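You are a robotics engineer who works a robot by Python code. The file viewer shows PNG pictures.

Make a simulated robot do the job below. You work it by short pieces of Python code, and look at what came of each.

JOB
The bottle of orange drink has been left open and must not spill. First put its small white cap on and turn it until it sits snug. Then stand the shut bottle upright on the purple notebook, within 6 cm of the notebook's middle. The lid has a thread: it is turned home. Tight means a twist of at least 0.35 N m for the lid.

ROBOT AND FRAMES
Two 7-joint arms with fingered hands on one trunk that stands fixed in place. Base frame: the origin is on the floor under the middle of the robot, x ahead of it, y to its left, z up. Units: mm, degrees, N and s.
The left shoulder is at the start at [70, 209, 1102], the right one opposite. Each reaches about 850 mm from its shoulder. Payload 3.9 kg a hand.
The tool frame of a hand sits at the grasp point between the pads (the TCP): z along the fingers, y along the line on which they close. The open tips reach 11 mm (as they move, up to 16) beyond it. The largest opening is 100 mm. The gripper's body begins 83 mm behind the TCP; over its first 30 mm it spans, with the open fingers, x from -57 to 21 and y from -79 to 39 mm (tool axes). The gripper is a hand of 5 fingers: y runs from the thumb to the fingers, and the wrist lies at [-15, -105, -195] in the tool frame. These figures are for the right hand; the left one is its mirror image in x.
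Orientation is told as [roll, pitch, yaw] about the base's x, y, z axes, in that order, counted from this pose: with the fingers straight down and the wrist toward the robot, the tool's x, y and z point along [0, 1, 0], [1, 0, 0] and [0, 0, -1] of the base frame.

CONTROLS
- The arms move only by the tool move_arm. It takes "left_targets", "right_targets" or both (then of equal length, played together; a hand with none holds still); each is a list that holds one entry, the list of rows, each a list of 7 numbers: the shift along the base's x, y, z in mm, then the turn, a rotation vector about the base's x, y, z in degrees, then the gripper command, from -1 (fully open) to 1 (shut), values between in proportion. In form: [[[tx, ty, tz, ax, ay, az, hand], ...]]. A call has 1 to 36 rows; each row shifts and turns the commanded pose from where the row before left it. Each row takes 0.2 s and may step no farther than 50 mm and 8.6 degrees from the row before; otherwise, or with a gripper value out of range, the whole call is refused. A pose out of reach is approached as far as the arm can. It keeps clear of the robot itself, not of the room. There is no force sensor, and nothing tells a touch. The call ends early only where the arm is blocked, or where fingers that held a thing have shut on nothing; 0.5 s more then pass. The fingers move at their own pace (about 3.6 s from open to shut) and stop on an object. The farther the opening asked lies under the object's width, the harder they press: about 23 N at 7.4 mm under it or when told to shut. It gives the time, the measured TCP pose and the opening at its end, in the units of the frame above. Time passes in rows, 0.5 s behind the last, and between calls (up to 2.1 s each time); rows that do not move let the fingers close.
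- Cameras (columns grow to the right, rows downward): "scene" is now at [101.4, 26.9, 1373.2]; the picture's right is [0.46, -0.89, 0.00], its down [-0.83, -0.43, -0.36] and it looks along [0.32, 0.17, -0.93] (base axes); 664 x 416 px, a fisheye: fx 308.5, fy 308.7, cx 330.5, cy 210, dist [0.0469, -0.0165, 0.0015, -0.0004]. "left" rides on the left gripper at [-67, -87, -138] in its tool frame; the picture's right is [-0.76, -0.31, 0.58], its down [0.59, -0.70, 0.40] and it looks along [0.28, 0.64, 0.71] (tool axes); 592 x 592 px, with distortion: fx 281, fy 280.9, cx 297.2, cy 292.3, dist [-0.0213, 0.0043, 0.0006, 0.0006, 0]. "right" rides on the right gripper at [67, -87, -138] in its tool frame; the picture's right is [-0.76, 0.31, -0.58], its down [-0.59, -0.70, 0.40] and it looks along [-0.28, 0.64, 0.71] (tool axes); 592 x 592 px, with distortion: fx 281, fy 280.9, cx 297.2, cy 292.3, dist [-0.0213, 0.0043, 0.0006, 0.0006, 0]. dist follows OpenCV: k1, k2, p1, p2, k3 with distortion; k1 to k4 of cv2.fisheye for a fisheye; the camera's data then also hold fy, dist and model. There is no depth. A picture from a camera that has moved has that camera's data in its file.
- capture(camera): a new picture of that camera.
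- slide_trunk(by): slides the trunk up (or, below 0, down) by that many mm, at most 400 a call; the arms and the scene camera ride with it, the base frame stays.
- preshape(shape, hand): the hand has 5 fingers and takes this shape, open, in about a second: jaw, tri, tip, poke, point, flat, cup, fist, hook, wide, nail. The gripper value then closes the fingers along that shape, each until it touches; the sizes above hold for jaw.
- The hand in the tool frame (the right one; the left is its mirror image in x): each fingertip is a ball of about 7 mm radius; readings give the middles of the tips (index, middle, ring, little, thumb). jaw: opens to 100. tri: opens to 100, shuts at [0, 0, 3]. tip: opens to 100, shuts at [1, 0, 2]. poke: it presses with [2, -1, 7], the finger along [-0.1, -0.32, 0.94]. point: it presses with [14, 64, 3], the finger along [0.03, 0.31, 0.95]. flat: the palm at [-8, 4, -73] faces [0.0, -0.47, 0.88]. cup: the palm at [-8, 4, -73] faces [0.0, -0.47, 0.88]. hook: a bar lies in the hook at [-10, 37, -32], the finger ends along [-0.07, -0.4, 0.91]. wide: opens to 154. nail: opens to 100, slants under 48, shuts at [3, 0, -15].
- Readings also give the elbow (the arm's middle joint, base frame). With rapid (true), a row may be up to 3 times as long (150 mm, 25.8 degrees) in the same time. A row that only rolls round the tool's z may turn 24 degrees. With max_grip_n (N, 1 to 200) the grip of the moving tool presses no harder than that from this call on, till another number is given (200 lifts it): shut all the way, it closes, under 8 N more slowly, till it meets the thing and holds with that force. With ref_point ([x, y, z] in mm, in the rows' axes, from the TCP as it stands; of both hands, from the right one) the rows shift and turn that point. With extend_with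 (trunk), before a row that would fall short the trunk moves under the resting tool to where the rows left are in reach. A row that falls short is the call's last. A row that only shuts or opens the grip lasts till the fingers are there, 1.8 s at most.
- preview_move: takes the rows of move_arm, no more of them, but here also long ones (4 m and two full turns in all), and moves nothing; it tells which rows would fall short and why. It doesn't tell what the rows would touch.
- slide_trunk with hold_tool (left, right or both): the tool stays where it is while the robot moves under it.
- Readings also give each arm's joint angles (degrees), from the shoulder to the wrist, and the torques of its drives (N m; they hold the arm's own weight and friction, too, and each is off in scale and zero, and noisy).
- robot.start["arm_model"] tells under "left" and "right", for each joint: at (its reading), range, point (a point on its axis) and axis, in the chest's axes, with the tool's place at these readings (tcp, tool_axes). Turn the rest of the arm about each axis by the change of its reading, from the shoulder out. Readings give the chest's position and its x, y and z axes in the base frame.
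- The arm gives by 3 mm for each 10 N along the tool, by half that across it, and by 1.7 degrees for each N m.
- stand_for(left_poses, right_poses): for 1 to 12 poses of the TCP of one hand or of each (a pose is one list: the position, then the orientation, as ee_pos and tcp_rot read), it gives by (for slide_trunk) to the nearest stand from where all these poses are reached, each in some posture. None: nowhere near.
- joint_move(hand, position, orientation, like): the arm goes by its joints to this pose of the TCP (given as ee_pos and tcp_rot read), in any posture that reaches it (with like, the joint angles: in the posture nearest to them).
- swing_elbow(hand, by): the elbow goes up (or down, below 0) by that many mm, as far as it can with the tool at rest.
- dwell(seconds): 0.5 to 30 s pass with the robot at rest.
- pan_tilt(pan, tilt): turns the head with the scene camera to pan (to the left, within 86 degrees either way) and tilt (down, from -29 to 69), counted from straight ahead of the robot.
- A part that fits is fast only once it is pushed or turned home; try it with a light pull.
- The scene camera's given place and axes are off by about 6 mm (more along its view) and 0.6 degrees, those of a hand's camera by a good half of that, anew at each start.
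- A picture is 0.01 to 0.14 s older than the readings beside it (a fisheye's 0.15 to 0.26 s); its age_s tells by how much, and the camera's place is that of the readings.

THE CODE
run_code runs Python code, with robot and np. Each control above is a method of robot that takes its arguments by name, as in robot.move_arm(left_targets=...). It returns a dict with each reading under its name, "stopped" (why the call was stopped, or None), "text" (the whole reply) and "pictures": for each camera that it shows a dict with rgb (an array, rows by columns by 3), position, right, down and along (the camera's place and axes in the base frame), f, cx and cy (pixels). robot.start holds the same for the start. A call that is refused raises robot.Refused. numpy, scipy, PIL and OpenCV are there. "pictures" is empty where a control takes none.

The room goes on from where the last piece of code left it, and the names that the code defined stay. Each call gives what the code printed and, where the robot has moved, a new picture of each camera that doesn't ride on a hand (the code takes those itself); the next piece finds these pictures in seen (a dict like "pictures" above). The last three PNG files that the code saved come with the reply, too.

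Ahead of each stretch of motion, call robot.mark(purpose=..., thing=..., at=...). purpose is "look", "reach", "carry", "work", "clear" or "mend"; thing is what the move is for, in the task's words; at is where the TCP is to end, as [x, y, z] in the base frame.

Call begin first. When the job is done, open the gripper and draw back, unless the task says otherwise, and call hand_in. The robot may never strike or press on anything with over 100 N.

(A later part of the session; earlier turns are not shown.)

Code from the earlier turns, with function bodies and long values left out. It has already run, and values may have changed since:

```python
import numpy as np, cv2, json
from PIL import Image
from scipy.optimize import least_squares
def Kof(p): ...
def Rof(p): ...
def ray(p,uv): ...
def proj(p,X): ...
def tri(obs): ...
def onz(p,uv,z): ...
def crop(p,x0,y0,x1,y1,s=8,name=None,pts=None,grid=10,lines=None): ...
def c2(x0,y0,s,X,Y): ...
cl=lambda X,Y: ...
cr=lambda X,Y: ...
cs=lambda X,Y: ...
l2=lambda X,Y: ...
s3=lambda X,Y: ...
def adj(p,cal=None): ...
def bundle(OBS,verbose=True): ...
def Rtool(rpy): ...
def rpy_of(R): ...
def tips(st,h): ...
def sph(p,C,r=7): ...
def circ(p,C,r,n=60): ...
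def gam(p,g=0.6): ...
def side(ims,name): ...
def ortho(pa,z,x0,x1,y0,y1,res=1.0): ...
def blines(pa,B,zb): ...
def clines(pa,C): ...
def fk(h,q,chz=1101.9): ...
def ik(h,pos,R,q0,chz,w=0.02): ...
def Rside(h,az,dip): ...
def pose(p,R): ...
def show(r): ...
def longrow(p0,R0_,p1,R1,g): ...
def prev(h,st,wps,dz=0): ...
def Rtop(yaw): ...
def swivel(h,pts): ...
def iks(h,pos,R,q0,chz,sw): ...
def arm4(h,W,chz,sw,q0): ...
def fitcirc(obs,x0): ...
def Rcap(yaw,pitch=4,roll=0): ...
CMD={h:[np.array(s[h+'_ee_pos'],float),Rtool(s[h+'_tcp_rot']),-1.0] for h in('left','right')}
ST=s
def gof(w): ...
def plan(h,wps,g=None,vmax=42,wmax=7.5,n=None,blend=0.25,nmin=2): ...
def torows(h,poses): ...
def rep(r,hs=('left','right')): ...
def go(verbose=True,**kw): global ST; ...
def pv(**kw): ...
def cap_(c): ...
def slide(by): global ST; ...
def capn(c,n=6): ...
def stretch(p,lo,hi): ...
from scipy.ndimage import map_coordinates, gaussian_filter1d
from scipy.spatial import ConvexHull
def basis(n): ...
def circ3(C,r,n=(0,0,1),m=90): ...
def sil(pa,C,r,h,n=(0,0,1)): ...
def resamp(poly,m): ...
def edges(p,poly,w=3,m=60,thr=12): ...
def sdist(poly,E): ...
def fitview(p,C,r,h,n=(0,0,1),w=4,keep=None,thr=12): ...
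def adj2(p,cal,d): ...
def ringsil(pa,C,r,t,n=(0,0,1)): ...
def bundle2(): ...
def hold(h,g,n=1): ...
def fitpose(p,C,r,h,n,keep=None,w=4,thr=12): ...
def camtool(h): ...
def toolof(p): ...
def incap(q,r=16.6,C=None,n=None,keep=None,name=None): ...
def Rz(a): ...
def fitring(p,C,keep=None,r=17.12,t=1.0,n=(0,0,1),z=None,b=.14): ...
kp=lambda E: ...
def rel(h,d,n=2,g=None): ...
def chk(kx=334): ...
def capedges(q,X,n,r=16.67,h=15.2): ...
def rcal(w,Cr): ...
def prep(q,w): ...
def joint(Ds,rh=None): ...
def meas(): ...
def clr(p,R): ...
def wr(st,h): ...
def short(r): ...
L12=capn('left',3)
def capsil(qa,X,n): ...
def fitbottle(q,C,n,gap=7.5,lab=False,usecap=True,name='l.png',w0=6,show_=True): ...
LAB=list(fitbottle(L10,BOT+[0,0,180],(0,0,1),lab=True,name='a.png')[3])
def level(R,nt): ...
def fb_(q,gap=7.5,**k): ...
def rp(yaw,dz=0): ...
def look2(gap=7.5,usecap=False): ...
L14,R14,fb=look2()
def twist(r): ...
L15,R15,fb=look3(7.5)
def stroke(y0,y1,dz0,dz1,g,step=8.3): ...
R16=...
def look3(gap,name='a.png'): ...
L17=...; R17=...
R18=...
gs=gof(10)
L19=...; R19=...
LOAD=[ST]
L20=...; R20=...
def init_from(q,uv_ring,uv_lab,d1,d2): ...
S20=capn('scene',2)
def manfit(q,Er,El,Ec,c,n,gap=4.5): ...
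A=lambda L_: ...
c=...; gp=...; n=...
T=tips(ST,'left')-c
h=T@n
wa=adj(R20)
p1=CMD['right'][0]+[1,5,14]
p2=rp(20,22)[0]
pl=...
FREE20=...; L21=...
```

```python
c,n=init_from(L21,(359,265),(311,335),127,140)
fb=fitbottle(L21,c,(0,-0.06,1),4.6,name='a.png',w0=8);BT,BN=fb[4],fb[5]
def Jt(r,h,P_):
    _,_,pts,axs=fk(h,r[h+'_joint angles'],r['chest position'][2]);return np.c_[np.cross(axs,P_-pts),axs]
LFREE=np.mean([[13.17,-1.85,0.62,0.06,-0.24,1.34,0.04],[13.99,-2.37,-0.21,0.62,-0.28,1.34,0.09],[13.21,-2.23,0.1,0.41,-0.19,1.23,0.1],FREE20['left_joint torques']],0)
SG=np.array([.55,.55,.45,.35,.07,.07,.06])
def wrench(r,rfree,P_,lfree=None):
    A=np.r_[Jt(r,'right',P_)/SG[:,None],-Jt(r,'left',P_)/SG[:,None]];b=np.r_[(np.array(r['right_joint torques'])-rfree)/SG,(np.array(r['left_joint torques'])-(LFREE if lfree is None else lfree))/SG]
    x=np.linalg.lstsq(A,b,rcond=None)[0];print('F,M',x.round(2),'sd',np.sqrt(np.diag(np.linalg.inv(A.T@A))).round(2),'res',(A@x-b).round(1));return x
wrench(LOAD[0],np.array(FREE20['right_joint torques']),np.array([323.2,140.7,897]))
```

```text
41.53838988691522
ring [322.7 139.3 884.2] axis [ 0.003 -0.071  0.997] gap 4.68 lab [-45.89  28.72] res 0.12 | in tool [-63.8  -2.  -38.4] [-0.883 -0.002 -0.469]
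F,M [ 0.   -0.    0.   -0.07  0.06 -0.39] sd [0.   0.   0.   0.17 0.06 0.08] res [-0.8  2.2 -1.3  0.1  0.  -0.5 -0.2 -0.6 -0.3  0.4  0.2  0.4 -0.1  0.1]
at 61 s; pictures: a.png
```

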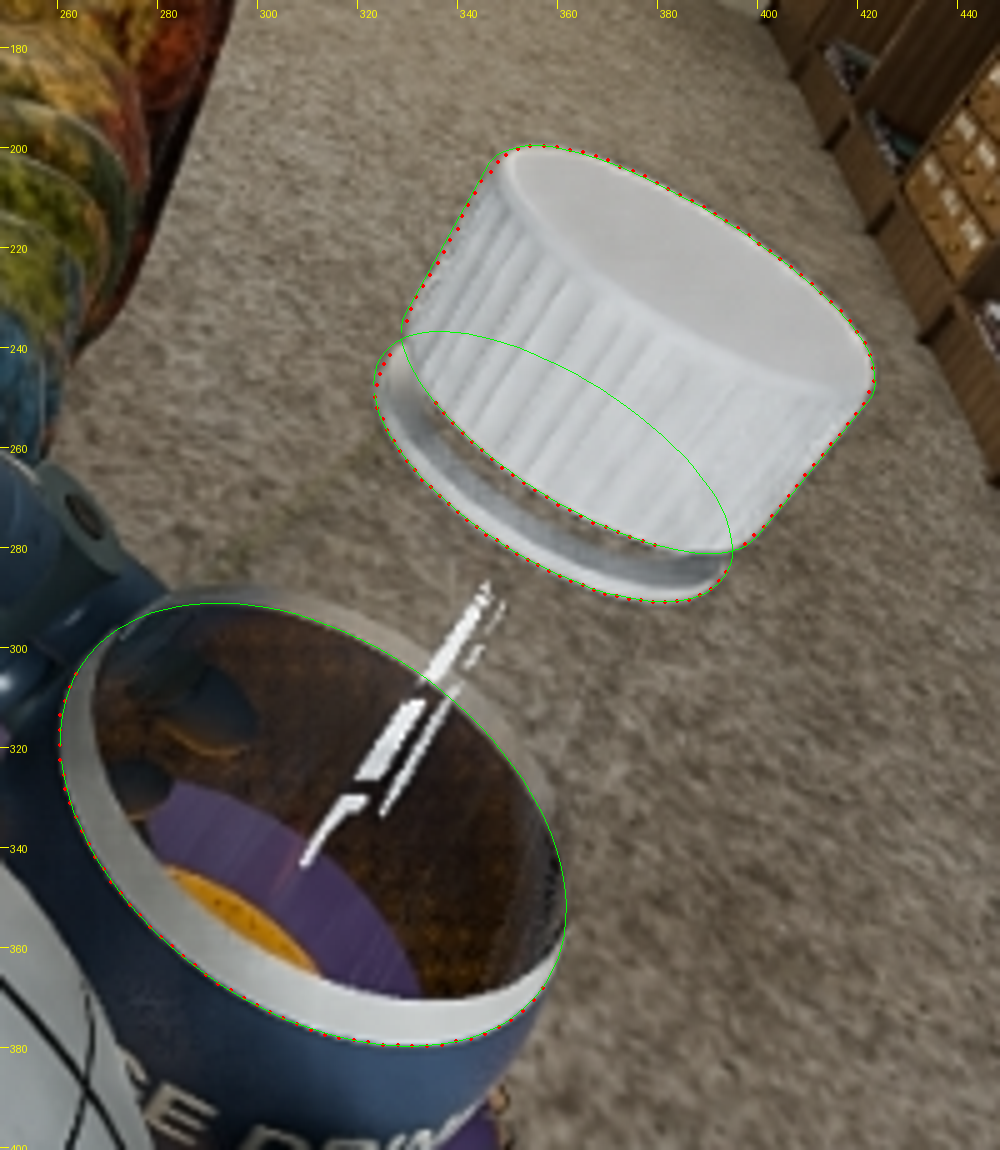

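```python
def sim(x0,mu,kt=1.7,kf=5,F=23,xs=(5.8,-11,0),psimax=45,kb=.5,ky=1.0):
    xs=np.array(xs,float);m=len(xs);sg=np.r_[np.ones(m-1),-1];Rr=24.;kn=np.r_[np.full(m-1,5.),7.];kl=np.r_[np.full(m-1,kf),kt];Fy=np.r_[np.full(m-1,F/(m-1)),F]
    c=np.array([x0,0.]);c0=c.copy();d0=Rr-Fy/kn;b=np.c_[xs,sg*np.sqrt(d0**2-(xs-x0)**2)];b0=b.copy();ft=np.zeros(m);out=[];dt=.03;ns=60
    for it in range(-8*ns,psimax*ns+1):
        dps=np.radians(1/ns) if it>0 else 0
        d=b-c;D_=np.linalg.norm(d,axis=1);n=d/D_[:,None];t=np.c_[n[:,1],-n[:,0]];N=np.maximum(0,kn*(Rr-D_));ft=np.clip(ft,-mu*N,mu*N)
        fc=N[:,None]*n+ft[:,None]*t
        fb_=fc+np.c_[-kl*(b[:,0]-xs),-sg*Fy-ky*(b[:,1]-b0[:,1])];fcap=-fc.sum(0)-kb*(c-c0)
        db=dt*fb_;dc=dt*fcap*.6;b=b+db;c=c+dc;ft=ft+10*(15.5*dps-((db-dc)*t).sum(1))
        if it>=0 and it%ns==0: out.append([it/ns,ft.sum()*.0155,c[0],b[-1,0],b[0,1]-b0[0,1]])
    return np.array(out)
for mu in (.5,.6,.8,1.0,1.3):
    for x0 in (-4,-2.5,0,2):
        o=sim(x0,mu);i=o[:,1].argmax();print(mu,x0,'peak',o[i].round(2),'at17',o[17,1:].round(2),'at30',o[30,1:].round(2),'at45',o[45,1:3].round(2))
```

```text
0.5 -4 peak [21.    0.29 -6.57 -6.9  -2.47] at17 [ 0.25 -6.28 -5.78 -1.93] at30 [  0.06 -10.97   1.62  -4.45] at45 [  0.05 -18.02]
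0.5 -2.5 peak [ 36.     0.41  -5.6  -11.36  -4.85] at17 [ 0.25 -4.52 -5.75 -1.87] at30 [ 0.37 -5.31 -9.69 -3.79] at45 [  0.06 -10.95]
0.5 0 peak [24.    0.31 -2.12 -7.81 -2.58] at17 [ 0.25 -1.61 -5.65 -1.7 ] at30 [ 0.22  1.32 -6.42 -0.82] at45 [0.06 8.38]
0.5 2 peak [15.    0.21  0.97 -4.81 -1.23] at17 [ 0.2   1.44 -4.92 -1.07] at30 [ 0.07  7.54 -2.87  1.09] at45 [ 0.02 10.94]
0.6 -4 peak [ 32.     0.4   -7.37 -10.47  -4.18] at17 [ 0.27 -6.6  -6.05 -1.93] at30 [ 0.38 -7.28 -9.92 -3.85] at45 [  0.04 -13.88]
0.6 -2.5 peak [ 45.     0.48  -6.2  -14.05  -6.6 ] at17 [ 0.26 -4.82 -6.   -1.89] at30 [ 0.38 -5.63 -9.96 -3.8 ] at45 [ 0.48 -6.2 ]
0.6 0 peak [ 35.     0.41  -3.2  -11.35  -4.4 ] at17 [ 0.26 -1.87 -5.87 -1.76] at30 [ 0.38 -2.92 -9.93 -3.63] at45 [0.13 6.46]
0.6 2 peak [21.    0.29  0.11 -6.99 -2.07] at17 [ 0.25  0.48 -5.71 -1.58] at30 [ 0.16  5.05 -5.   -0.05] at45 [ 0.05 10.11]
0.8 -4 peak [ 45.     0.52  -8.5  -14.66  -6.52] at17 [ 0.27 -6.65 -6.09 -1.92] at30 [  0.42  -8.05 -10.58  -3.78] at45 [ 0.52 -8.5 ]
0.8 -2.5 peak [ 45.     0.51  -6.94 -14.68  -6.54] at17 [ 0.28 -5.07 -6.21 -1.9 ] at30 [  0.41  -6.3  -10.52  -3.78] at45 [ 0.51 -6.94]
0.8 0 peak [ 45.     0.5   -4.46 -14.66  -6.43] at17 [ 0.28 -2.38 -6.3  -1.85] at30 [  0.4   -3.48 -10.4   -3.69] at45 [ 0.5  -4.46]
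0.8 2 peak [ 45.     0.49  -2.52 -14.53  -6.25] at17 [ 0.26  0.01 -6.11 -1.73] at30 [  0.39  -1.25 -10.24  -3.53] at45 [ 0.49 -2.52]
1.0 -4 peak [ 45.     0.58  -9.75 -15.71  -6.27] at17 [ 0.27 -6.65 -6.09 -1.92] at30 [  0.44  -8.46 -10.91  -3.73] at45 [ 0.58 -9.75]
1.0 -2.5 peak [ 45.     0.56  -7.85 -15.45  -6.42] at17 [ 0.28 -5.07 -6.21 -1.9 ] at30 [  0.44  -6.94 -11.06  -3.74] at45 [ 0.56 -7.85]
1.0 0 peak [ 45.     0.53  -5.12 -15.21  -6.42] at17 [ 0.28 -2.41 -6.31 -1.85] at30 [  0.43  -4.06 -10.9   -3.72] at45 [ 0.53 -5.12]
1.0 2 peak [ 45.     0.51  -3.07 -15.    -6.29] at17 [ 0.27 -0.23 -6.31 -1.79] at30 [  0.41  -1.75 -10.66  -3.62] at45 [ 0.51 -3.07]
1.3 -4 peak [ 45.     0.61 -10.34 -16.2   -6.12] at17 [ 0.27 -6.65 -6.09 -1.92] at30 [  0.44  -8.46 -10.91  -3.73] at45 [  0.61 -10.34]
1.3 -2.5 peak [ 45.     0.61  -8.95 -16.38  -6.22] at17 [ 0.28 -5.07 -6.21 -1.9 ] at30 [  0.44  -6.94 -11.06  -3.74] at45 [ 0.61 -8.95]
1.3 0 peak [ 45.     0.59  -6.43 -16.32  -6.32] at17 [ 0.28 -2.41 -6.31 -1.85] at30 [  0.44  -4.36 -11.14  -3.73] at45 [ 0.59 -6.43]
1.3 2 peak [ 45.     0.55  -4.01 -15.79  -6.32] at17 [ 0.27 -0.23 -6.31 -1.79] at30 [  0.43  -2.23 -11.06  -3.68] at45 [ 0.55 -4.01]
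at 61 s; pictures: none, as the robot has not moved
```

```python
def unwrap(q,c,n,r,hs,ths):
    o,R=toolof(q);v=R@np.array([-67,-87,-138.])+o-c;a=v-n*(v@n);a/=np.linalg.norm(a);b=np.cross(n,a)
    TH,H=np.meshgrid(np.radians(ths),hs);X=c+H.ravel()[:,None]*n+r*(np.cos(TH).ravel()[:,None]*a+np.sin(TH).ravel()[:,None]*b)
    uv=proj(adj(q),X);return map_coordinates(q['f32'].mean(2),[uv[:,1],uv[:,0]],order=3).reshape(TH.shape)
ths=np.arange(-60,60,.125)
def strips(q,fb):
    c,n,g_=fb[:3];A=unwrap(q,c,n,17,np.linspace(g_+13,g_+1.5,40),ths);B=unwrap(q,c,n,31.9,np.linspace(-56,-72,70),ths)
    A2=A-gaussian_filter1d(A,60,axis=1);return np.r_[np.clip(128+A2*8,0,255),np.clip(B*1.4,0,255)].astype(np.uint8),A2,B
BT0,BN0=np.array([-60.7,-4.8,-42.6]),np.array([-0.85,-0.033,-0.525]);ims=[];UW={}
for nm,q,g_,bt,bn in (('12',L12,7.5,BT0,BN0),('14',L14,7.5,BT0,BN0),('17',L17,5.2,BT0,BN0),('19',L19,4.7,np.array([-61.7,-2.1,-41.2]),np.array([-0.861,-0.013,-0.508])),('21',L21,4.7,BT,BN)):
    o,R=toolof(q);f_=fitbottle(q,o+R@bt,R@bn,g_,show_=False,w0=4);UW[nm]=strips(q,f_);ims.append(UW[nm][0])
Image.fromarray(np.concatenate(ims)).resize((1440,1100)).save('a.png')
v=UW['12'][1].mean(0);print([(k,round(abs((v*np.exp(-1j*k*np.radians(ths))).mean()),2)) for k in range(30,62,2)])
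```

```text
ring [785.1 347.2 968.9] axis [-0.034 -0.014  0.999] gap 7.5 lab [-45.89  28.72] res 0.11 | in tool [-60.5  -5.2 -42.4] [-0.851 -0.038 -0.524]
ring [322.1 144.1 884.4] axis [0.009 0.003 1.   ] gap 7.47 lab [-45.89  28.72] res 0.11 | in tool [-60.7  -4.9 -42.5] [-0.85  -0.033 -0.525]
ring [322.9 146.7 884.2] axis [0.016 0.027 1.   ] gap 5.14 lab [-45.89  28.72] res 0.14 | in tool [-59.5  -4.5 -44.1] [-0.837 -0.034 -0.546]
ring [322.8 141.3 884.9] axis [ 0.016 -0.033  0.999] gap 4.64 lab [-45.89  28.72] res 0.1 | in tool [-61.7  -2.1 -41.2] [-0.862 -0.014 -0.507]
ring [322.7 139.3 884.2] axis [ 0.003 -0.071  0.997] gap 4.67 lab [-45.89  28.72] res 0.12 | in tool [-63.8  -2.  -38.4] [-0.883 -0.002 -0.469]
[(30, np.float64(1.17)), (32, np.float64(1.09)), (34, np.float64(0.93)), (36, np.float64(1.35)), (38, np.float64(2.27)), (40, np.float64(4.01)), (42, np.float64(3.73)), (44, np.float64(1.6)), (46, np.float64(0.25)), (48, np.float64(0.69)), (50, np.float64(1.13)), (52, np.float64(1.36)), (54, np.float64(1.55)), (56, np.float64(0.94)), (58, np.float64(0.74)), (60, np.float64(1.28))]
at 61 s; pictures: a.png
```

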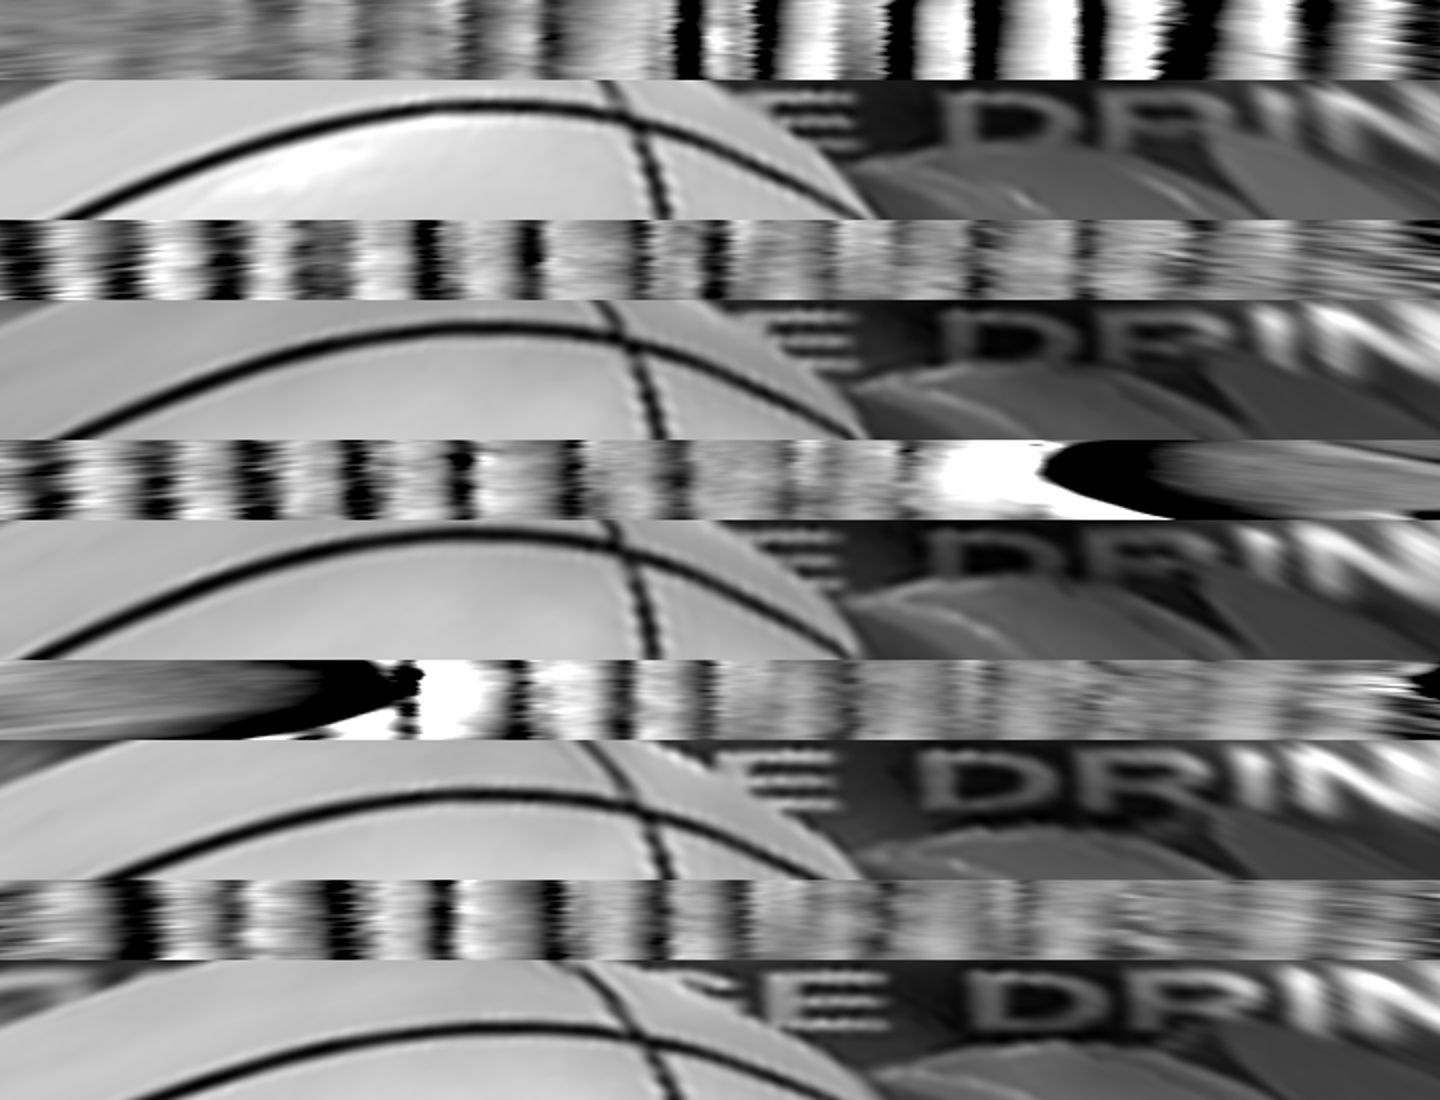

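```python
for mu in (.55,.7,.85,1.0):
    for x0 in (-4,-2.5,-1,0.5):
        o=sim(x0,mu,kt=3.2,kf=10);i=o[:,1].argmax();print(mu,x0,'peak',o[i].round(2),'at17',o[17,1:].round(2),'at30',o[30,1:].round(2),'at45',o[45,1:3].round(2))
for w in (R15,R16,R17,R18,R19):
    o,R=toolof(w);C=o+R@np.array([-2.5 if w is not R19 else -6,-3,-3.5]);X,E,e=fitview(w,C,17,15,w=4);print((R.T@(X-o)).round(1),e.round(2))
```

```text
0.55 -4 peak [10.    0.28 -5.63 -2.78 -1.14] at17 [ 0.19 -7.84 -1.4  -2.01] at30 [  0.07 -12.32   0.92  -5.34] at45 [  0.04 -16.68]
0.55 -2.5 peak [13.    0.35 -3.99 -3.76 -1.46] at17 [ 0.3  -5.21 -3.03 -1.88] at30 [ 0.16 -9.21 -0.61 -3.69] at45 [  0.06 -13.84]
0.55 -1 peak [17.    0.43 -2.53 -4.82 -1.85] at17 [ 0.43 -2.53 -4.82 -1.85] at30 [ 0.22  3.65 -3.12  0.71] at45 [0.1  8.71]
0.55 0.5 peak [13.    0.34 -0.53 -3.69 -1.21] at17 [ 0.29  1.15 -3.34 -0.54] at30 [ 0.14  6.44 -2.22  1.09] at45 [ 0.06 10.54]
0.7 -4 peak [14.    0.38 -6.05 -4.08 -1.64] at17 [ 0.33 -7.05 -3.33 -1.97] at30 [  0.18 -11.06  -0.76  -3.91] at45 [  0.08 -15.97]
0.7 -2.5 peak [18.    0.47 -4.51 -5.25 -2.14] at17 [ 0.45 -4.46 -4.99 -2.  ] at30 [ 0.27 -8.41 -2.3  -3.59] at45 [  0.14 -12.73]
0.7 -1 peak [24.    0.59 -3.22 -6.87 -2.94] at17 [ 0.45 -2.81 -5.02 -1.93] at30 [ 0.42 -5.48 -4.43 -3.43] at45 [  0.21 -10.13]
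0.7 0.5 peak [19.    0.47 -1.1  -5.43 -1.94] at17 [ 0.45 -1.16 -5.03 -1.83] at30 [ 0.25  4.71 -3.52  0.36] at45 [0.12 9.68]
0.85 -4 peak [18.    0.48 -6.44 -5.4  -2.18] at17 [ 0.46 -6.4  -5.14 -2.04] at30 [  0.28 -10.37  -2.24  -3.77] at45 [  0.14 -15.04]
0.85 -2.5 peak [25.    0.61 -5.12 -7.18 -3.19] at17 [ 0.47 -4.71 -5.17 -2.01] at30 [ 0.43 -7.19 -4.65 -3.62] at45 [  0.22 -11.84]
0.85 -1 peak [ 45.     0.9   -4.23 -12.04  -7.01] at17 [ 0.47 -3.03 -5.19 -1.96] at30 [ 0.71 -3.75 -8.56 -3.96] at45 [ 0.9  -4.23]
0.85 0.5 peak [27.    0.66 -2.05 -7.84 -3.32] at17 [ 0.47 -1.37 -5.18 -1.88] at30 [ 0.56 -0.15 -7.13 -2.15] at45 [0.19 8.7 ]
1.0 -4 peak [24.    0.61 -7.   -7.05 -3.05] at17 [ 0.48 -6.54 -5.25 -2.03] at30 [ 0.4  -9.42 -4.15 -3.71] at45 [  0.22 -13.93]
1.0 -2.5 peak [ 45.     0.9   -5.78 -12.07  -7.07] at17 [ 0.49 -4.95 -5.35 -2.02] at30 [ 0.72 -5.53 -8.66 -4.04] at45 [ 0.9  -5.78]
1.0 -1 peak [ 45.     0.92  -4.47 -12.23  -7.  ] at17 [ 0.48 -3.25 -5.35 -1.98] at30 [ 0.72 -3.98 -8.74 -3.97] at45 [ 0.92 -4.47]
1.0 0.5 peak [ 45.     0.92  -3.18 -12.33  -6.86] at17 [ 0.48 -1.56 -5.33 -1.92] at30 [ 0.73 -2.45 -8.77 -3.86] at45 [ 0.92 -3.18]
[-2.8 -1.7  0.5] 0.25
[-2.8 -2.   0.8] 0.14
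[-3.1 -2.   0.5] 0.19
[-5.4 -3.1  0.7] 0.29
[-10.7  -1.4   3.3] 0.29
at 61 s; pictures: none, as the robot has not moved
```

```python
pl0,Rl0,_=CMD['left'];ringc=pl0+Rl0@BT
o,Rm=toolof(L21);Rl1=level(Rm,BN)@Rm.T@Rl0;pl1=ringc+[0,4,0]-Rl1@BT;print(pl1,rpy_of(Rl1))
AX=np.array([322.9,143.3,903.3]);OFF=np.array([-1.0,-2.6,-3.3])
robot.mark(purpose='mend',thing='small white cap',at=[float(v) for v in rp(45)[0]])
plR=plan('right',[rp(45,14),rp(45,0)],vmax=7,n=8,g=gof(54))
plL=plan('left',[(pl1,Rl1)],n=4);plL+=[plL[-1]]*4
if pv(left=plL,right=plR):
    go(left=plL,right=plR);twist(ST);L22,R22,fb=look3(4.67);FREE45=ST
    o,R=toolof(R22);X,E,e=fitview(R22,o+R@np.array([-2.5,-3,-3.5]),17,15,w=4);print('right cam (R15 read -2.8,-1.7,0.5):',(R.T@(X-o)).round(1),e.round(2))
```

```text
[320.58014864 140.72948832 810.25014122] [-61.97581356   0.3002593  -25.06654617]
every row is in reach
t 62.7 stopped None chest [0.7, -0.1, 1141.9]
left
  ee_pos=[322.3, 138.1, 809.8]
  tcp_rot=[-61.9, 0.5, -25.2]
  opening=49.1
  elbow=[324.0, 321.5, 1224.7]
  joint angles=[114.6, 21.4, -15.0, 119.3, -122.4, 85.0, 40.2]
  joint torques=[13.59, -2.04, 0.11, 0.5, -0.25, 1.25, 0.08]
  fingertips=[[-5.3, 32.4, 3.4], [10.4, 35.2, 4.5], [27.4, 33.9, 0.9], [41.3, 28.7, -11.5], [1.1, -35.6, 3.4]]
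  cmd [320.6 140.7 810.3] [-62.    0.3 -25.1]
right
  ee_pos=[324.4, 146.1, 899.3]
  tcp_rot=[-0.1, 0.1, 44.8]
  opening=54.5
  elbow=[316.5, -205.3, 1297.8]
  joint angles=[125.4, 3.9, 62.1, 127.2, 45.3, 51.8, -96.3]
  joint torques=[11.25, 4.1, 6.07, -2.65, -0.48, 0.02, 0.1]
  fingertips=[[5.6, 34.1, 4.1], [-10.7, 35.0, 4.7], [-28.9, 34.9, 1.0], [-42.6, 34.4, -13.6], [-0.5, -34.7, 2.9]]
  cmd [324.  145.8 900. ] [ 0.  0. 45.]
 ! left joints allow a turn about the tool's z of: [60.0, -60.0]
 ! right joints allow a turn about the tool's z of: [70.0, -30.0]
wrist moment {'left': array([-1.66, -0.35, -0.03]), 'right': array([ 0.58, -0.55, -0.11])} left torques [13.59, -2.04, 0.11, 0.5, -0.25, 1.25, 0.08] left [322.3, 138.1, 809.8] [-61.9, 0.5, -25.2] 49.1
ring [320.8 143.4 885.1] axis [-0.023  0.001  1.   ] gap 4.66 lab [-45.89  28.72] res 0.12 | in tool [-63.2  -3.9 -38. ] [-0.885 -0.029 -0.464]
top [320.4 143.4 904.8] in right tool [-0.4 -3.6 -5.4]
right cam (R15 read -2.8,-1.7,0.5): [-3.5 -3.5 -2.2] 0.67
at 63 s; pictures: scene, a.png
```

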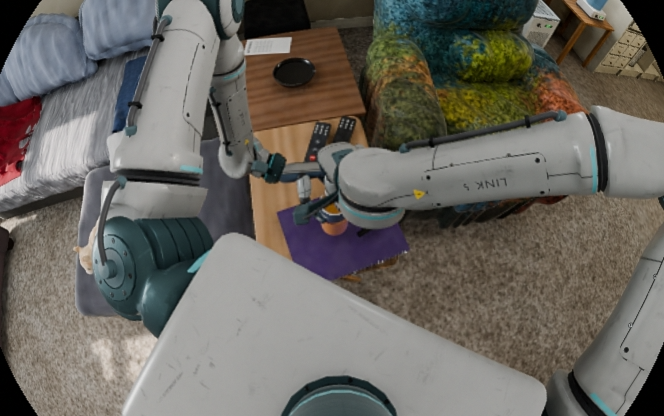

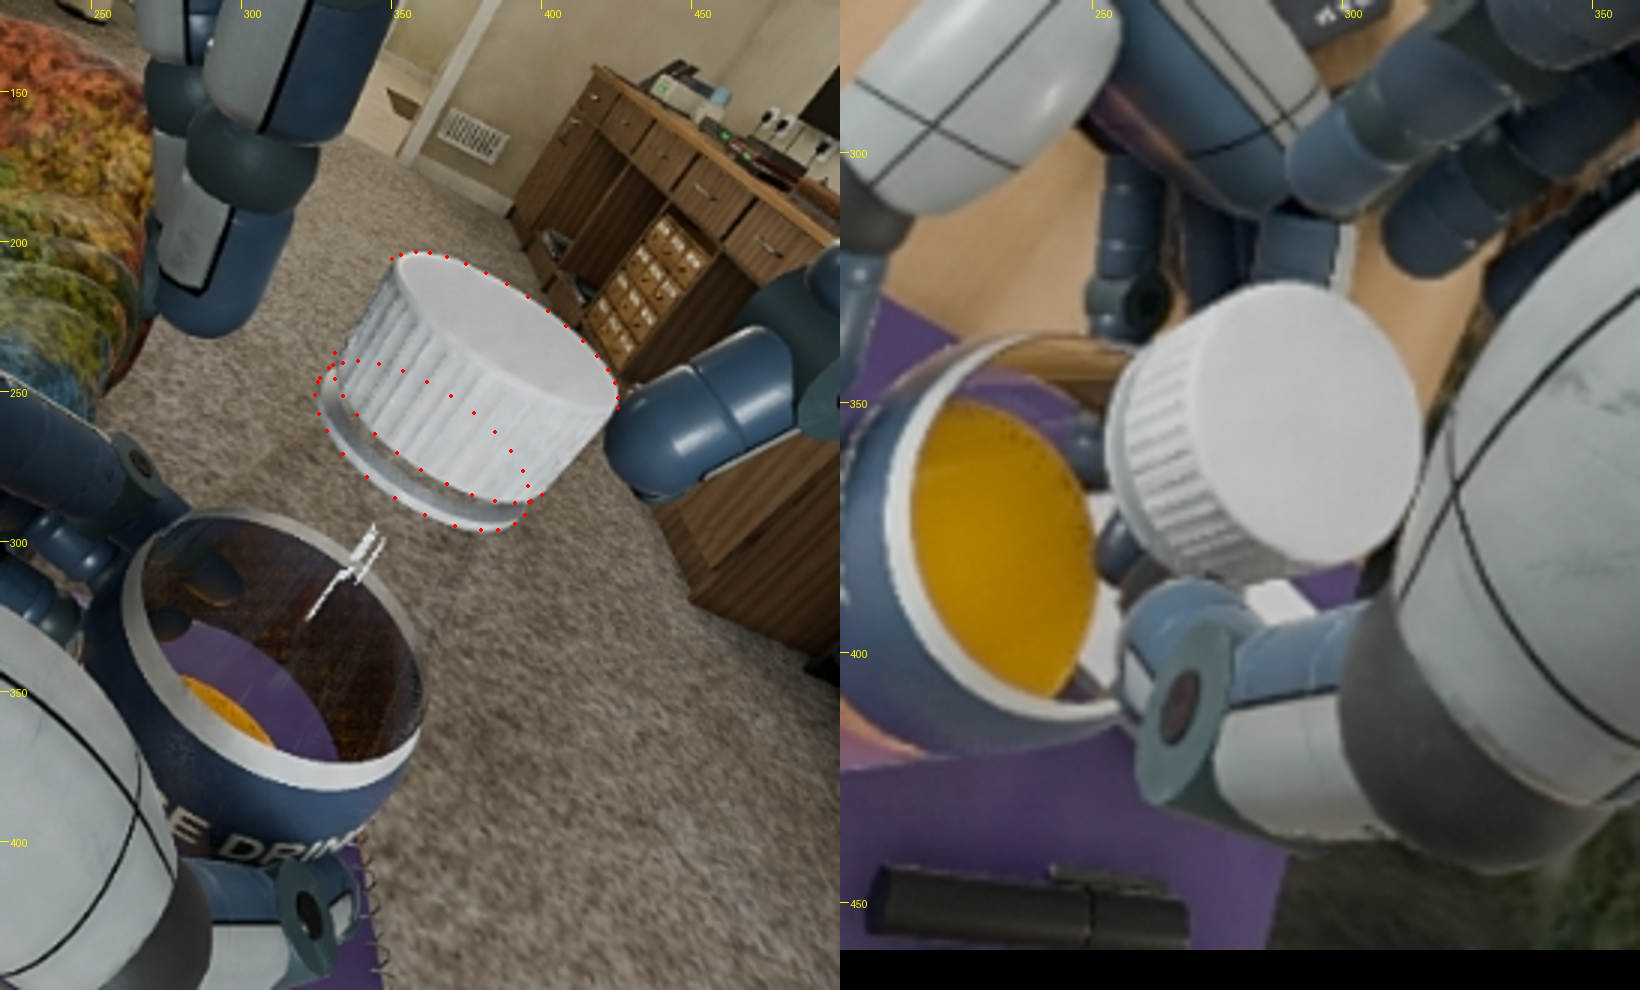

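```python
AX=AX+[-1.6,-2.6,0.7];BT,BN=fb[4],fb[5];UW['22']=strips(L22,fb)
LFREE=(LFREE+np.array(FREE45['left_joint torques']))/2
robot.mark(purpose='work',thing='small white cap',at=[float(v) for v in rp(25)[0]])
def capx(r):
    T=np.array(r['right_fingertips'])[[0,1,4],:2];so=least_squares(lambda x:np.linalg.norm(T-x[:2],axis=1)-x[2],[0,0,21]);print('cap by tips',so.x.round(1))
def rfree(y): t=(45-y)/25;return (1-t)*np.array(FREE45['right_joint torques'])+t*np.array(FREE20['right_joint torques'])
def after(nm,y):
    global BT,BN
    twist(ST);capx(ST);q,w,fb=look3(4.6);x=wrench(ST,rfree(y),fb[0]+12*fb[1]);print('F',(x[:3]*1000).round(1));UW[nm]=strips(q,fb);LOAD.append(ST)
    Image.fromarray(np.concatenate([UW[k][0] for k in list(UW)[4:]])).resize((1440,165*(len(UW)-4))).save('b.png');return q,w,fb
go(right=[(*rp(45),gof(54))]+[(*rp(45),1.0)]*3+[(*rp(y),1.0) for y in (42,38.5,35)],max_grip_n=200)
L23,R23,fb=after('23',35)
```

```text
t 65.9 stopped None chest [0.8, -0.1, 1141.5]
right
  ee_pos=[321.6, 143.1, 901.9]
  tcp_rot=[-0.2, -0.1, 35.3]
  opening=16.9
  elbow=[312.6, -192.2, 1302.5]
  joint angles=[125.8, 1.8, 63.9, 127.7, 44.6, 60.8, -90.0]
  joint torques=[10.36, 3.54, 4.9, -2.4, -0.24, 0.33, 0.18]
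  fingertips=[[6.6, 11.4, 2.6], [-11.5, 14.8, 5.3], [-27.8, 5.7, 0.8], [-42.0, 7.7, -11.8], [-3.8, -26.4, 1.7]]
  cmd [322.9 143.  900.7] [ 0.  0. 35.]
 ! right joints allow a turn about the tool's z of: [60.0, -40.0]
wrist moment {'left': array([-1.66, -0.38,  0.34]), 'right': array([ 0.22, -0.51, -0.31])} left torques [14.87, -1.93, 0.07, 0.37, 0.12, 1.48, 0.19] left [322.1, 137.7, 809.4] [-61.7, 0.5, -25.4] 49.5
cap by tips [-5.9 -5.5 21. ]
ring [319.2 139.3 883.5] axis [-0.038 -0.051  0.998] gap 4.61 lab [-45.89  28.72] res 0.13 | in tool [-65.2  -3.1 -34.7] [-0.908 -0.02  -0.419]
top [318.5 138.3 903.1] in right tool [-0.8 -5.9 -0.9]
F,M [-0.    0.   -0.   -0.39 -0.02 -0.31] sd [0.   0.   0.   0.16 0.05 0.07] res [-0.5  1.4  0.3 -0.7  0.9 -0.4 -0.5 -1.6 -0.   0.4  0.4 -0.1  0.1  0.3]
F [-0.3  0.8 -1.9]
at 66 s; pictures: scene, a.png, b.png
```

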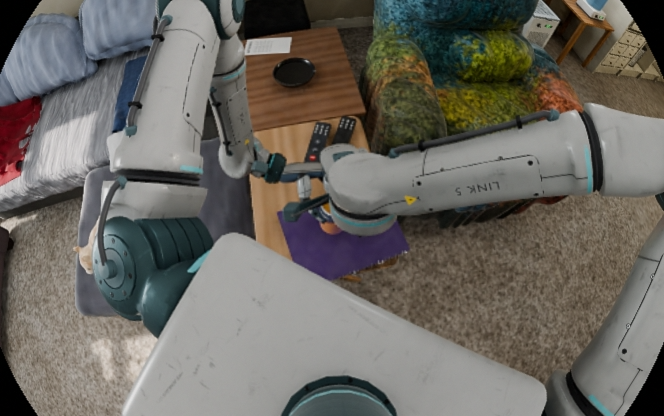

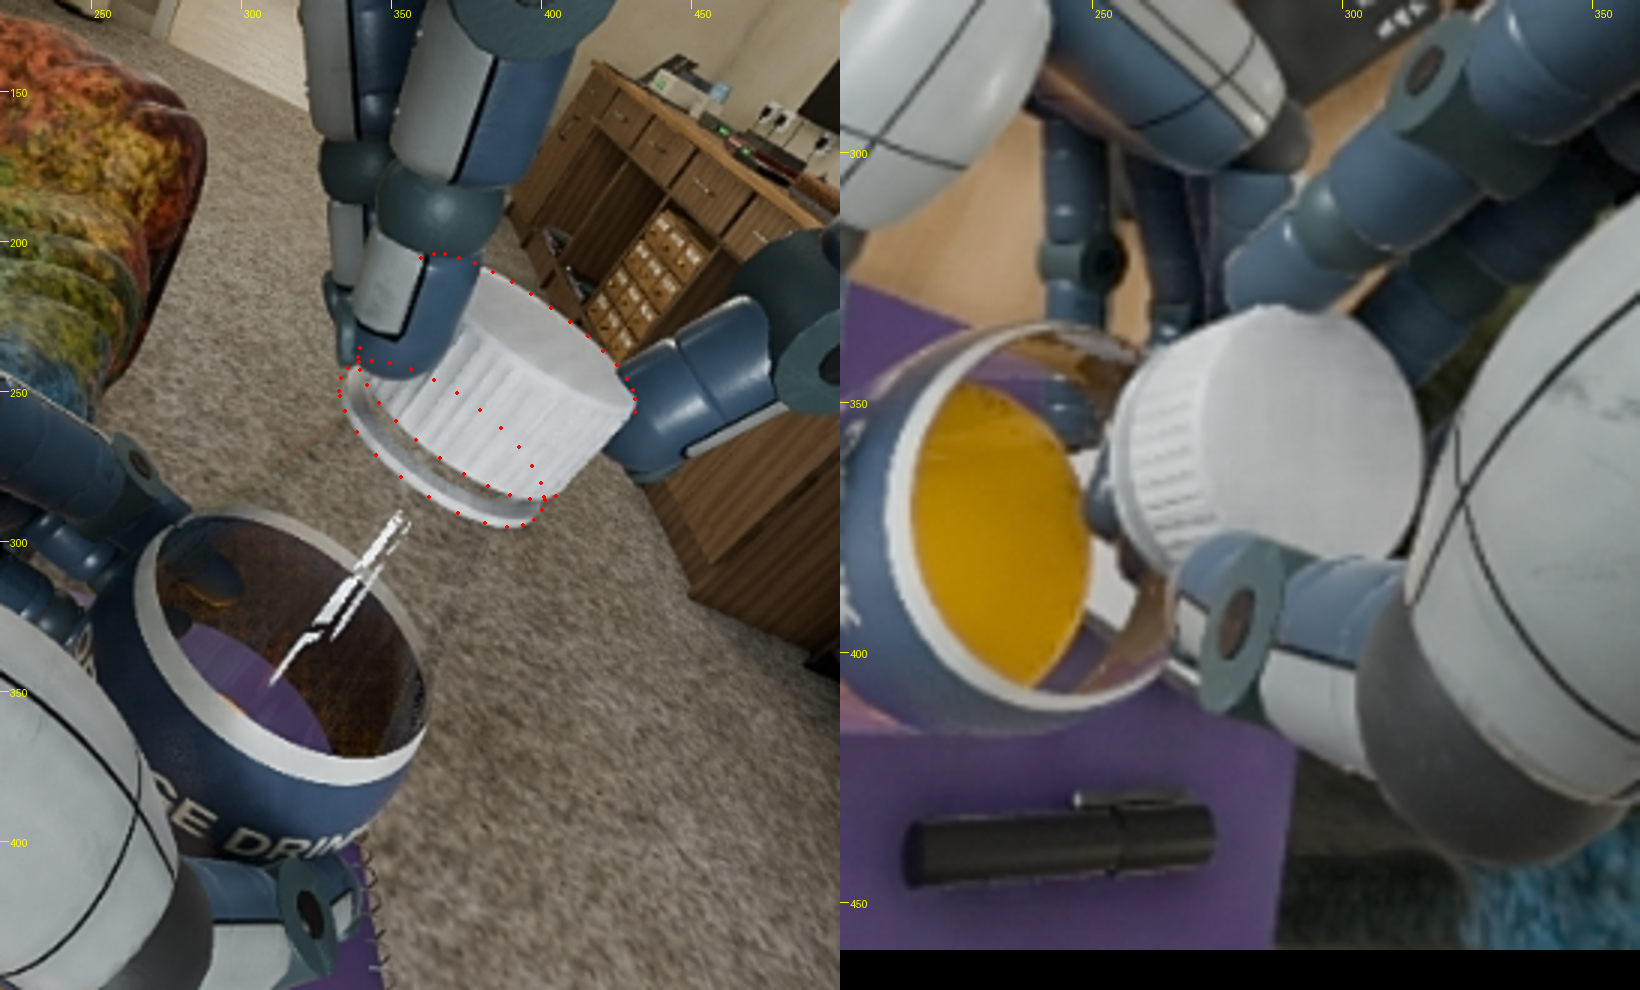

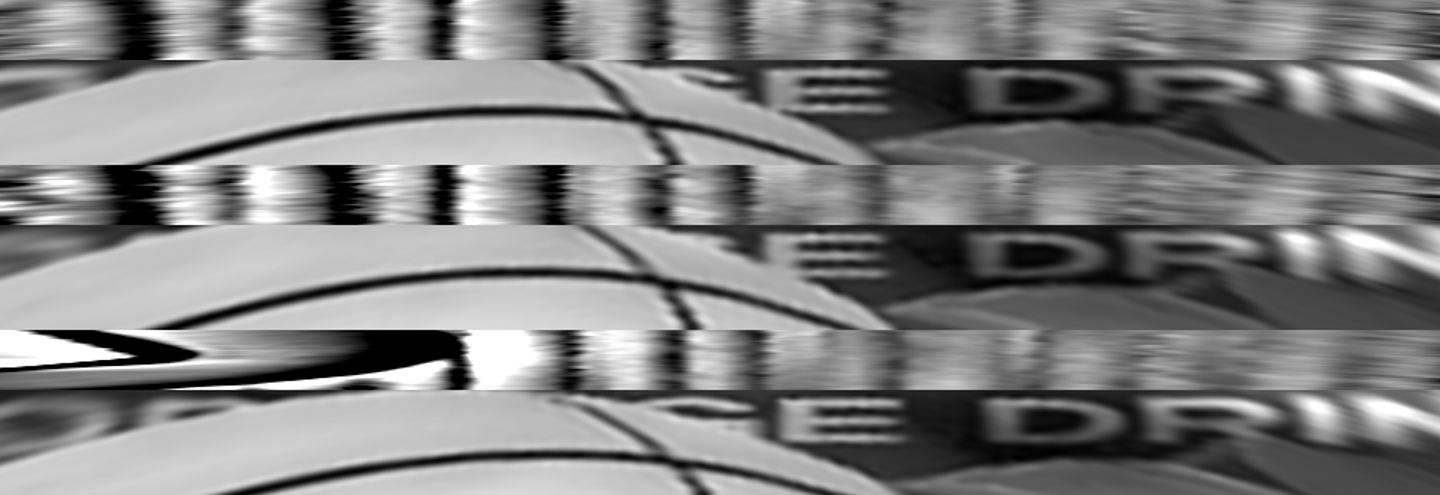

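```python
BT,BN=fb[4],fb[5]
go(right=[(*rp(y,dz),1.0) for y,dz in ((32.5,-.4),(30,-.8))])
L24,R24,fb=after('24',30)
```

```text
t 66.7 stopped None chest [0.6, 0.0, 1141.5]
right
  ee_pos=[321.6, 144.2, 901.2]
  tcp_rot=[-0.2, -0.3, 30.5]
  opening=13.5
  elbow=[311.2, -183.0, 1301.5]
  joint angles=[126.0, -0.3, 64.6, 126.7, 45.5, 64.4, -87.2]
  joint torques=[10.14, 3.67, 4.56, -2.22, -0.1, 0.45, 0.22]
  fingertips=[[6.8, 9.6, 3.1], [-12.5, 13.1, 5.1], [-27.8, 5.7, 0.8], [-42.0, 7.7, -11.8], [-1.0, -28.1, 2.9]]
  cmd [323.1 142.9 899.9] [ 0.  0. 30.]
 ! right joints allow a turn about the tool's z of: [50.0, -50.0]
wrist moment {'left': array([-2.09, -0.53,  0.35]), 'right': array([ 0.08, -0.46, -0.4 ])} left torques [14.13, -0.89, 0.0, 0.23, 0.08, 1.81, 0.16] left [322.6, 137.4, 809.1] [-61.6, 0.5, -25.5] 49.5
cap by tips [-6.2 -7.4 21.4]
ring [317.5 139.3 882.8] axis [-0.041 -0.058  0.998] gap 4.58 lab [-45.89  28.72] res 0.15 | in tool [-65.4  -3.2 -34.4] [-0.91  -0.022 -0.414]
top [316.7 138.2 902.3] in right tool [-2.7 -7.9 -1.6]
F,M [-0.   -0.   -0.   -0.02  0.07 -0.27] sd [0.   0.   0.   0.17 0.05 0.07] res [-0.9  2.3 -0.3 -0.5  1.  -0.7  0.1 -0.  -1.2 -0.1  0.1 -0.4 -0.5  0.9]
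F [-0.3 -1.4 -1.9]
at 67 s; pictures: scene, a.png, b.png
```

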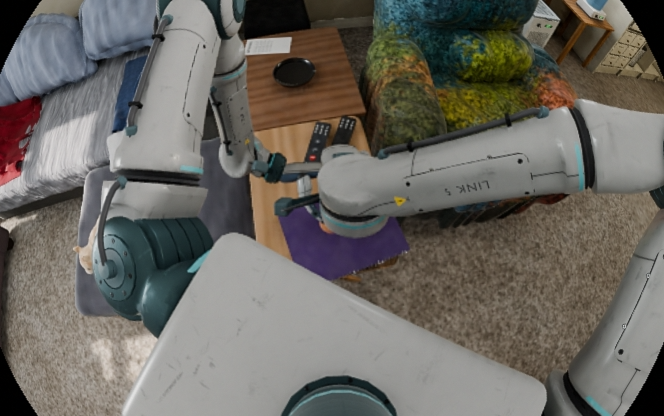

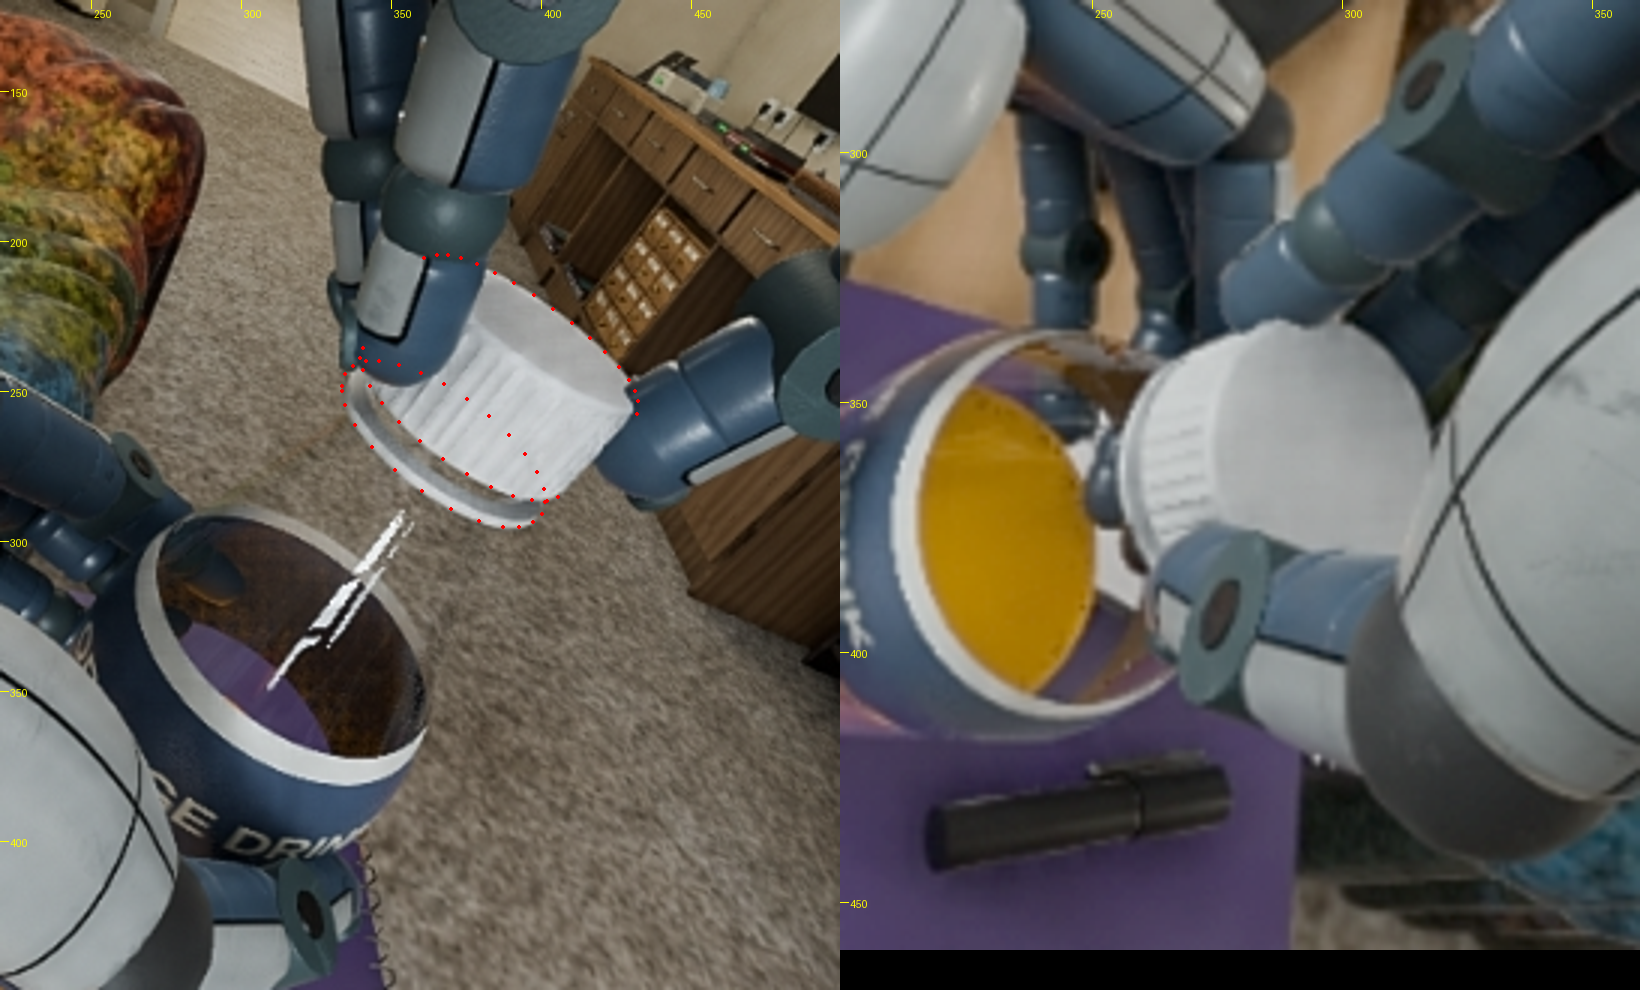

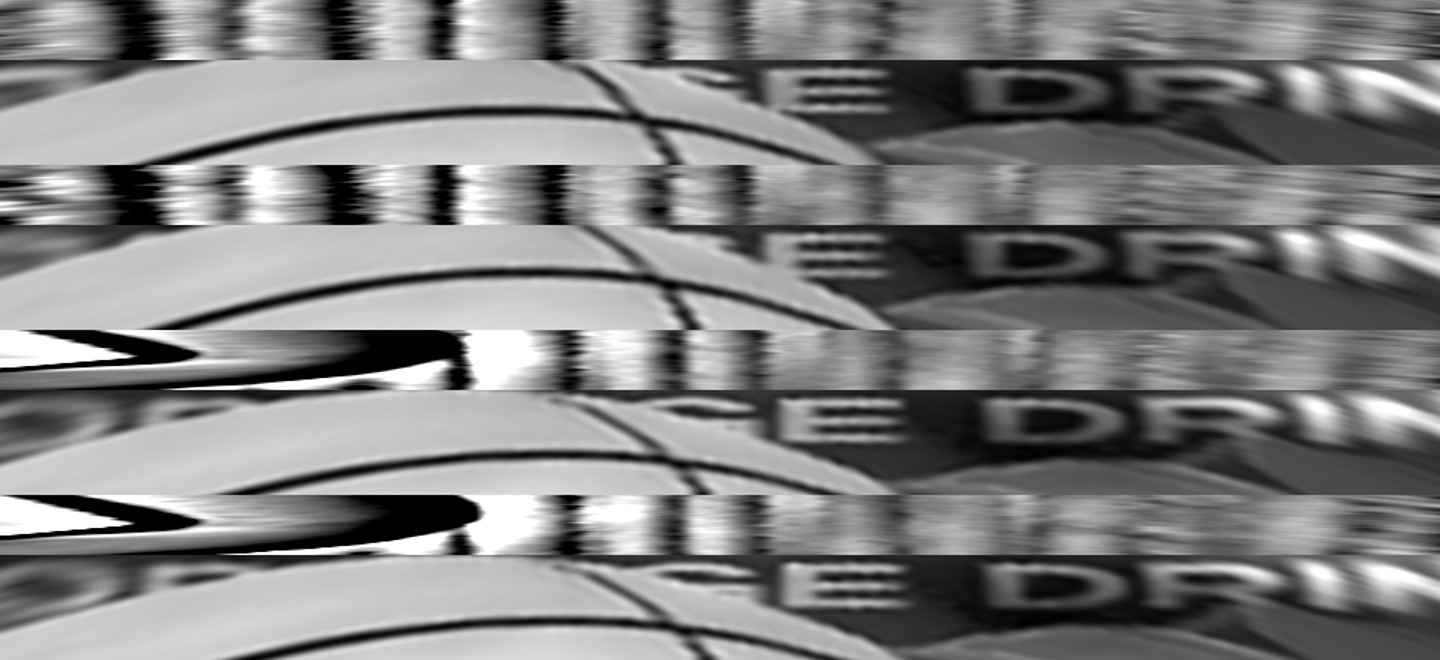

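```python
BT,BN=fb[4],fb[5]
AX0,OFF0=AX.copy(),OFF.copy()
AX=np.array([319.5,139.0,903.3]);OFF=np.array([0.0,-4.5,-4.0])
robot.mark(purpose='mend',thing='small white cap',at=[float(v) for v in rp(72)[0]])
g=gof(54)
pl=hold('right',g,1);CMD['right'][2]=g
pl+=plan('right',[rp(72)],g=g,n=8)
if pv(right=pl):
    go(right=pl);twist(ST);L25,R25,fb=look3(4.65);FREE72=ST
def rcam(w,C=(-1,-4,-4),name='c.png'):
    o,R=toolof(w);wa=adj(w);n=fb[1];X=o+R@np.array(C,float);gp=fb[2]
    def S_(X):
        uv=np.r_[capsil(wa,X,n),ringsil(wa,X-(15+gp)*n,17.12,1,n)];return uv[ConvexHull(uv).vertices]
    for ww in (6,3,2):
        E=edges(w,S_(X),ww,m=90,thr=15);so=least_squares(lambda x:sdist(S_(x),E)-.1,X,loss='cauchy',f_scale=1 if ww>3 else .3);X=so.x
    print('right cam: cap top in tool',(R.T@(X-o)).round(1),np.median(abs(so.fun)).round(2),len(E))
    return crop(gam(w,.75),230,290,350,430,4,grid=50,pts=E,lines=[S_(X)])
side([rcam(R25),rcam(R22,(-3,-5,-4)),rcam(R14,(-2,-2,-3))],'c.png')
```

```text
every row is in reach
t 69.9 stopped None chest [0.6, -0.1, 1142.4]
right
  ee_pos=[320.6, 143.0, 900.0]
  tcp_rot=[-0.1, -0.2, 72.0]
  opening=53.6
  elbow=[312.7, -226.9, 1305.0]
  joint angles=[126.9, 8.7, 56.5, 125.4, 58.7, 25.3, -121.8]
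  joint torques=[11.52, 3.0, 5.7, -3.09, -0.25, -0.34, 0.07]
  fingertips=[[5.7, 33.9, 3.4], [-11.2, 35.4, 3.9], [-27.7, 35.4, -0.8], [-42.3, 35.9, -13.4], [-1.0, -35.1, 2.8]]
  cmd [320.9 143.3 899.3] [ 0.  0. 72.]
 ! right joints allow a turn about the tool's z of: [100.0, 0.0]
wrist moment {'left': array([-1.72, -0.41,  0.03]), 'right': array([ 0.87, -0.28, -0.09])} left torques [13.96, -1.49, 0.06, 0.61, -0.2, 1.33, 0.06] left [323.0, 137.8, 809.6] [-61.9, 0.4, -25.1] 49.5
ring [321.1 142.2 884.1] axis [-0.012 -0.01   1.   ] gap 4.59 lab [-45.89  28.72] res 0.11 | in tool [-64.1  -2.8 -37.7] [-0.888 -0.012 -0.459]
top [320.9 142.  903.7] in right tool [-0.9 -1.  -4.2]
right cam: cap top in tool [-3.2 -3.1 -0.7] 0.16 86
right cam: cap top in tool [-2.4 -5.7 -0. ] 0.19 77
right cam: cap top in tool [-1.7 -1.7  2.8] 0.18 56
at 70 s; pictures: scene, a.png, c.png
```

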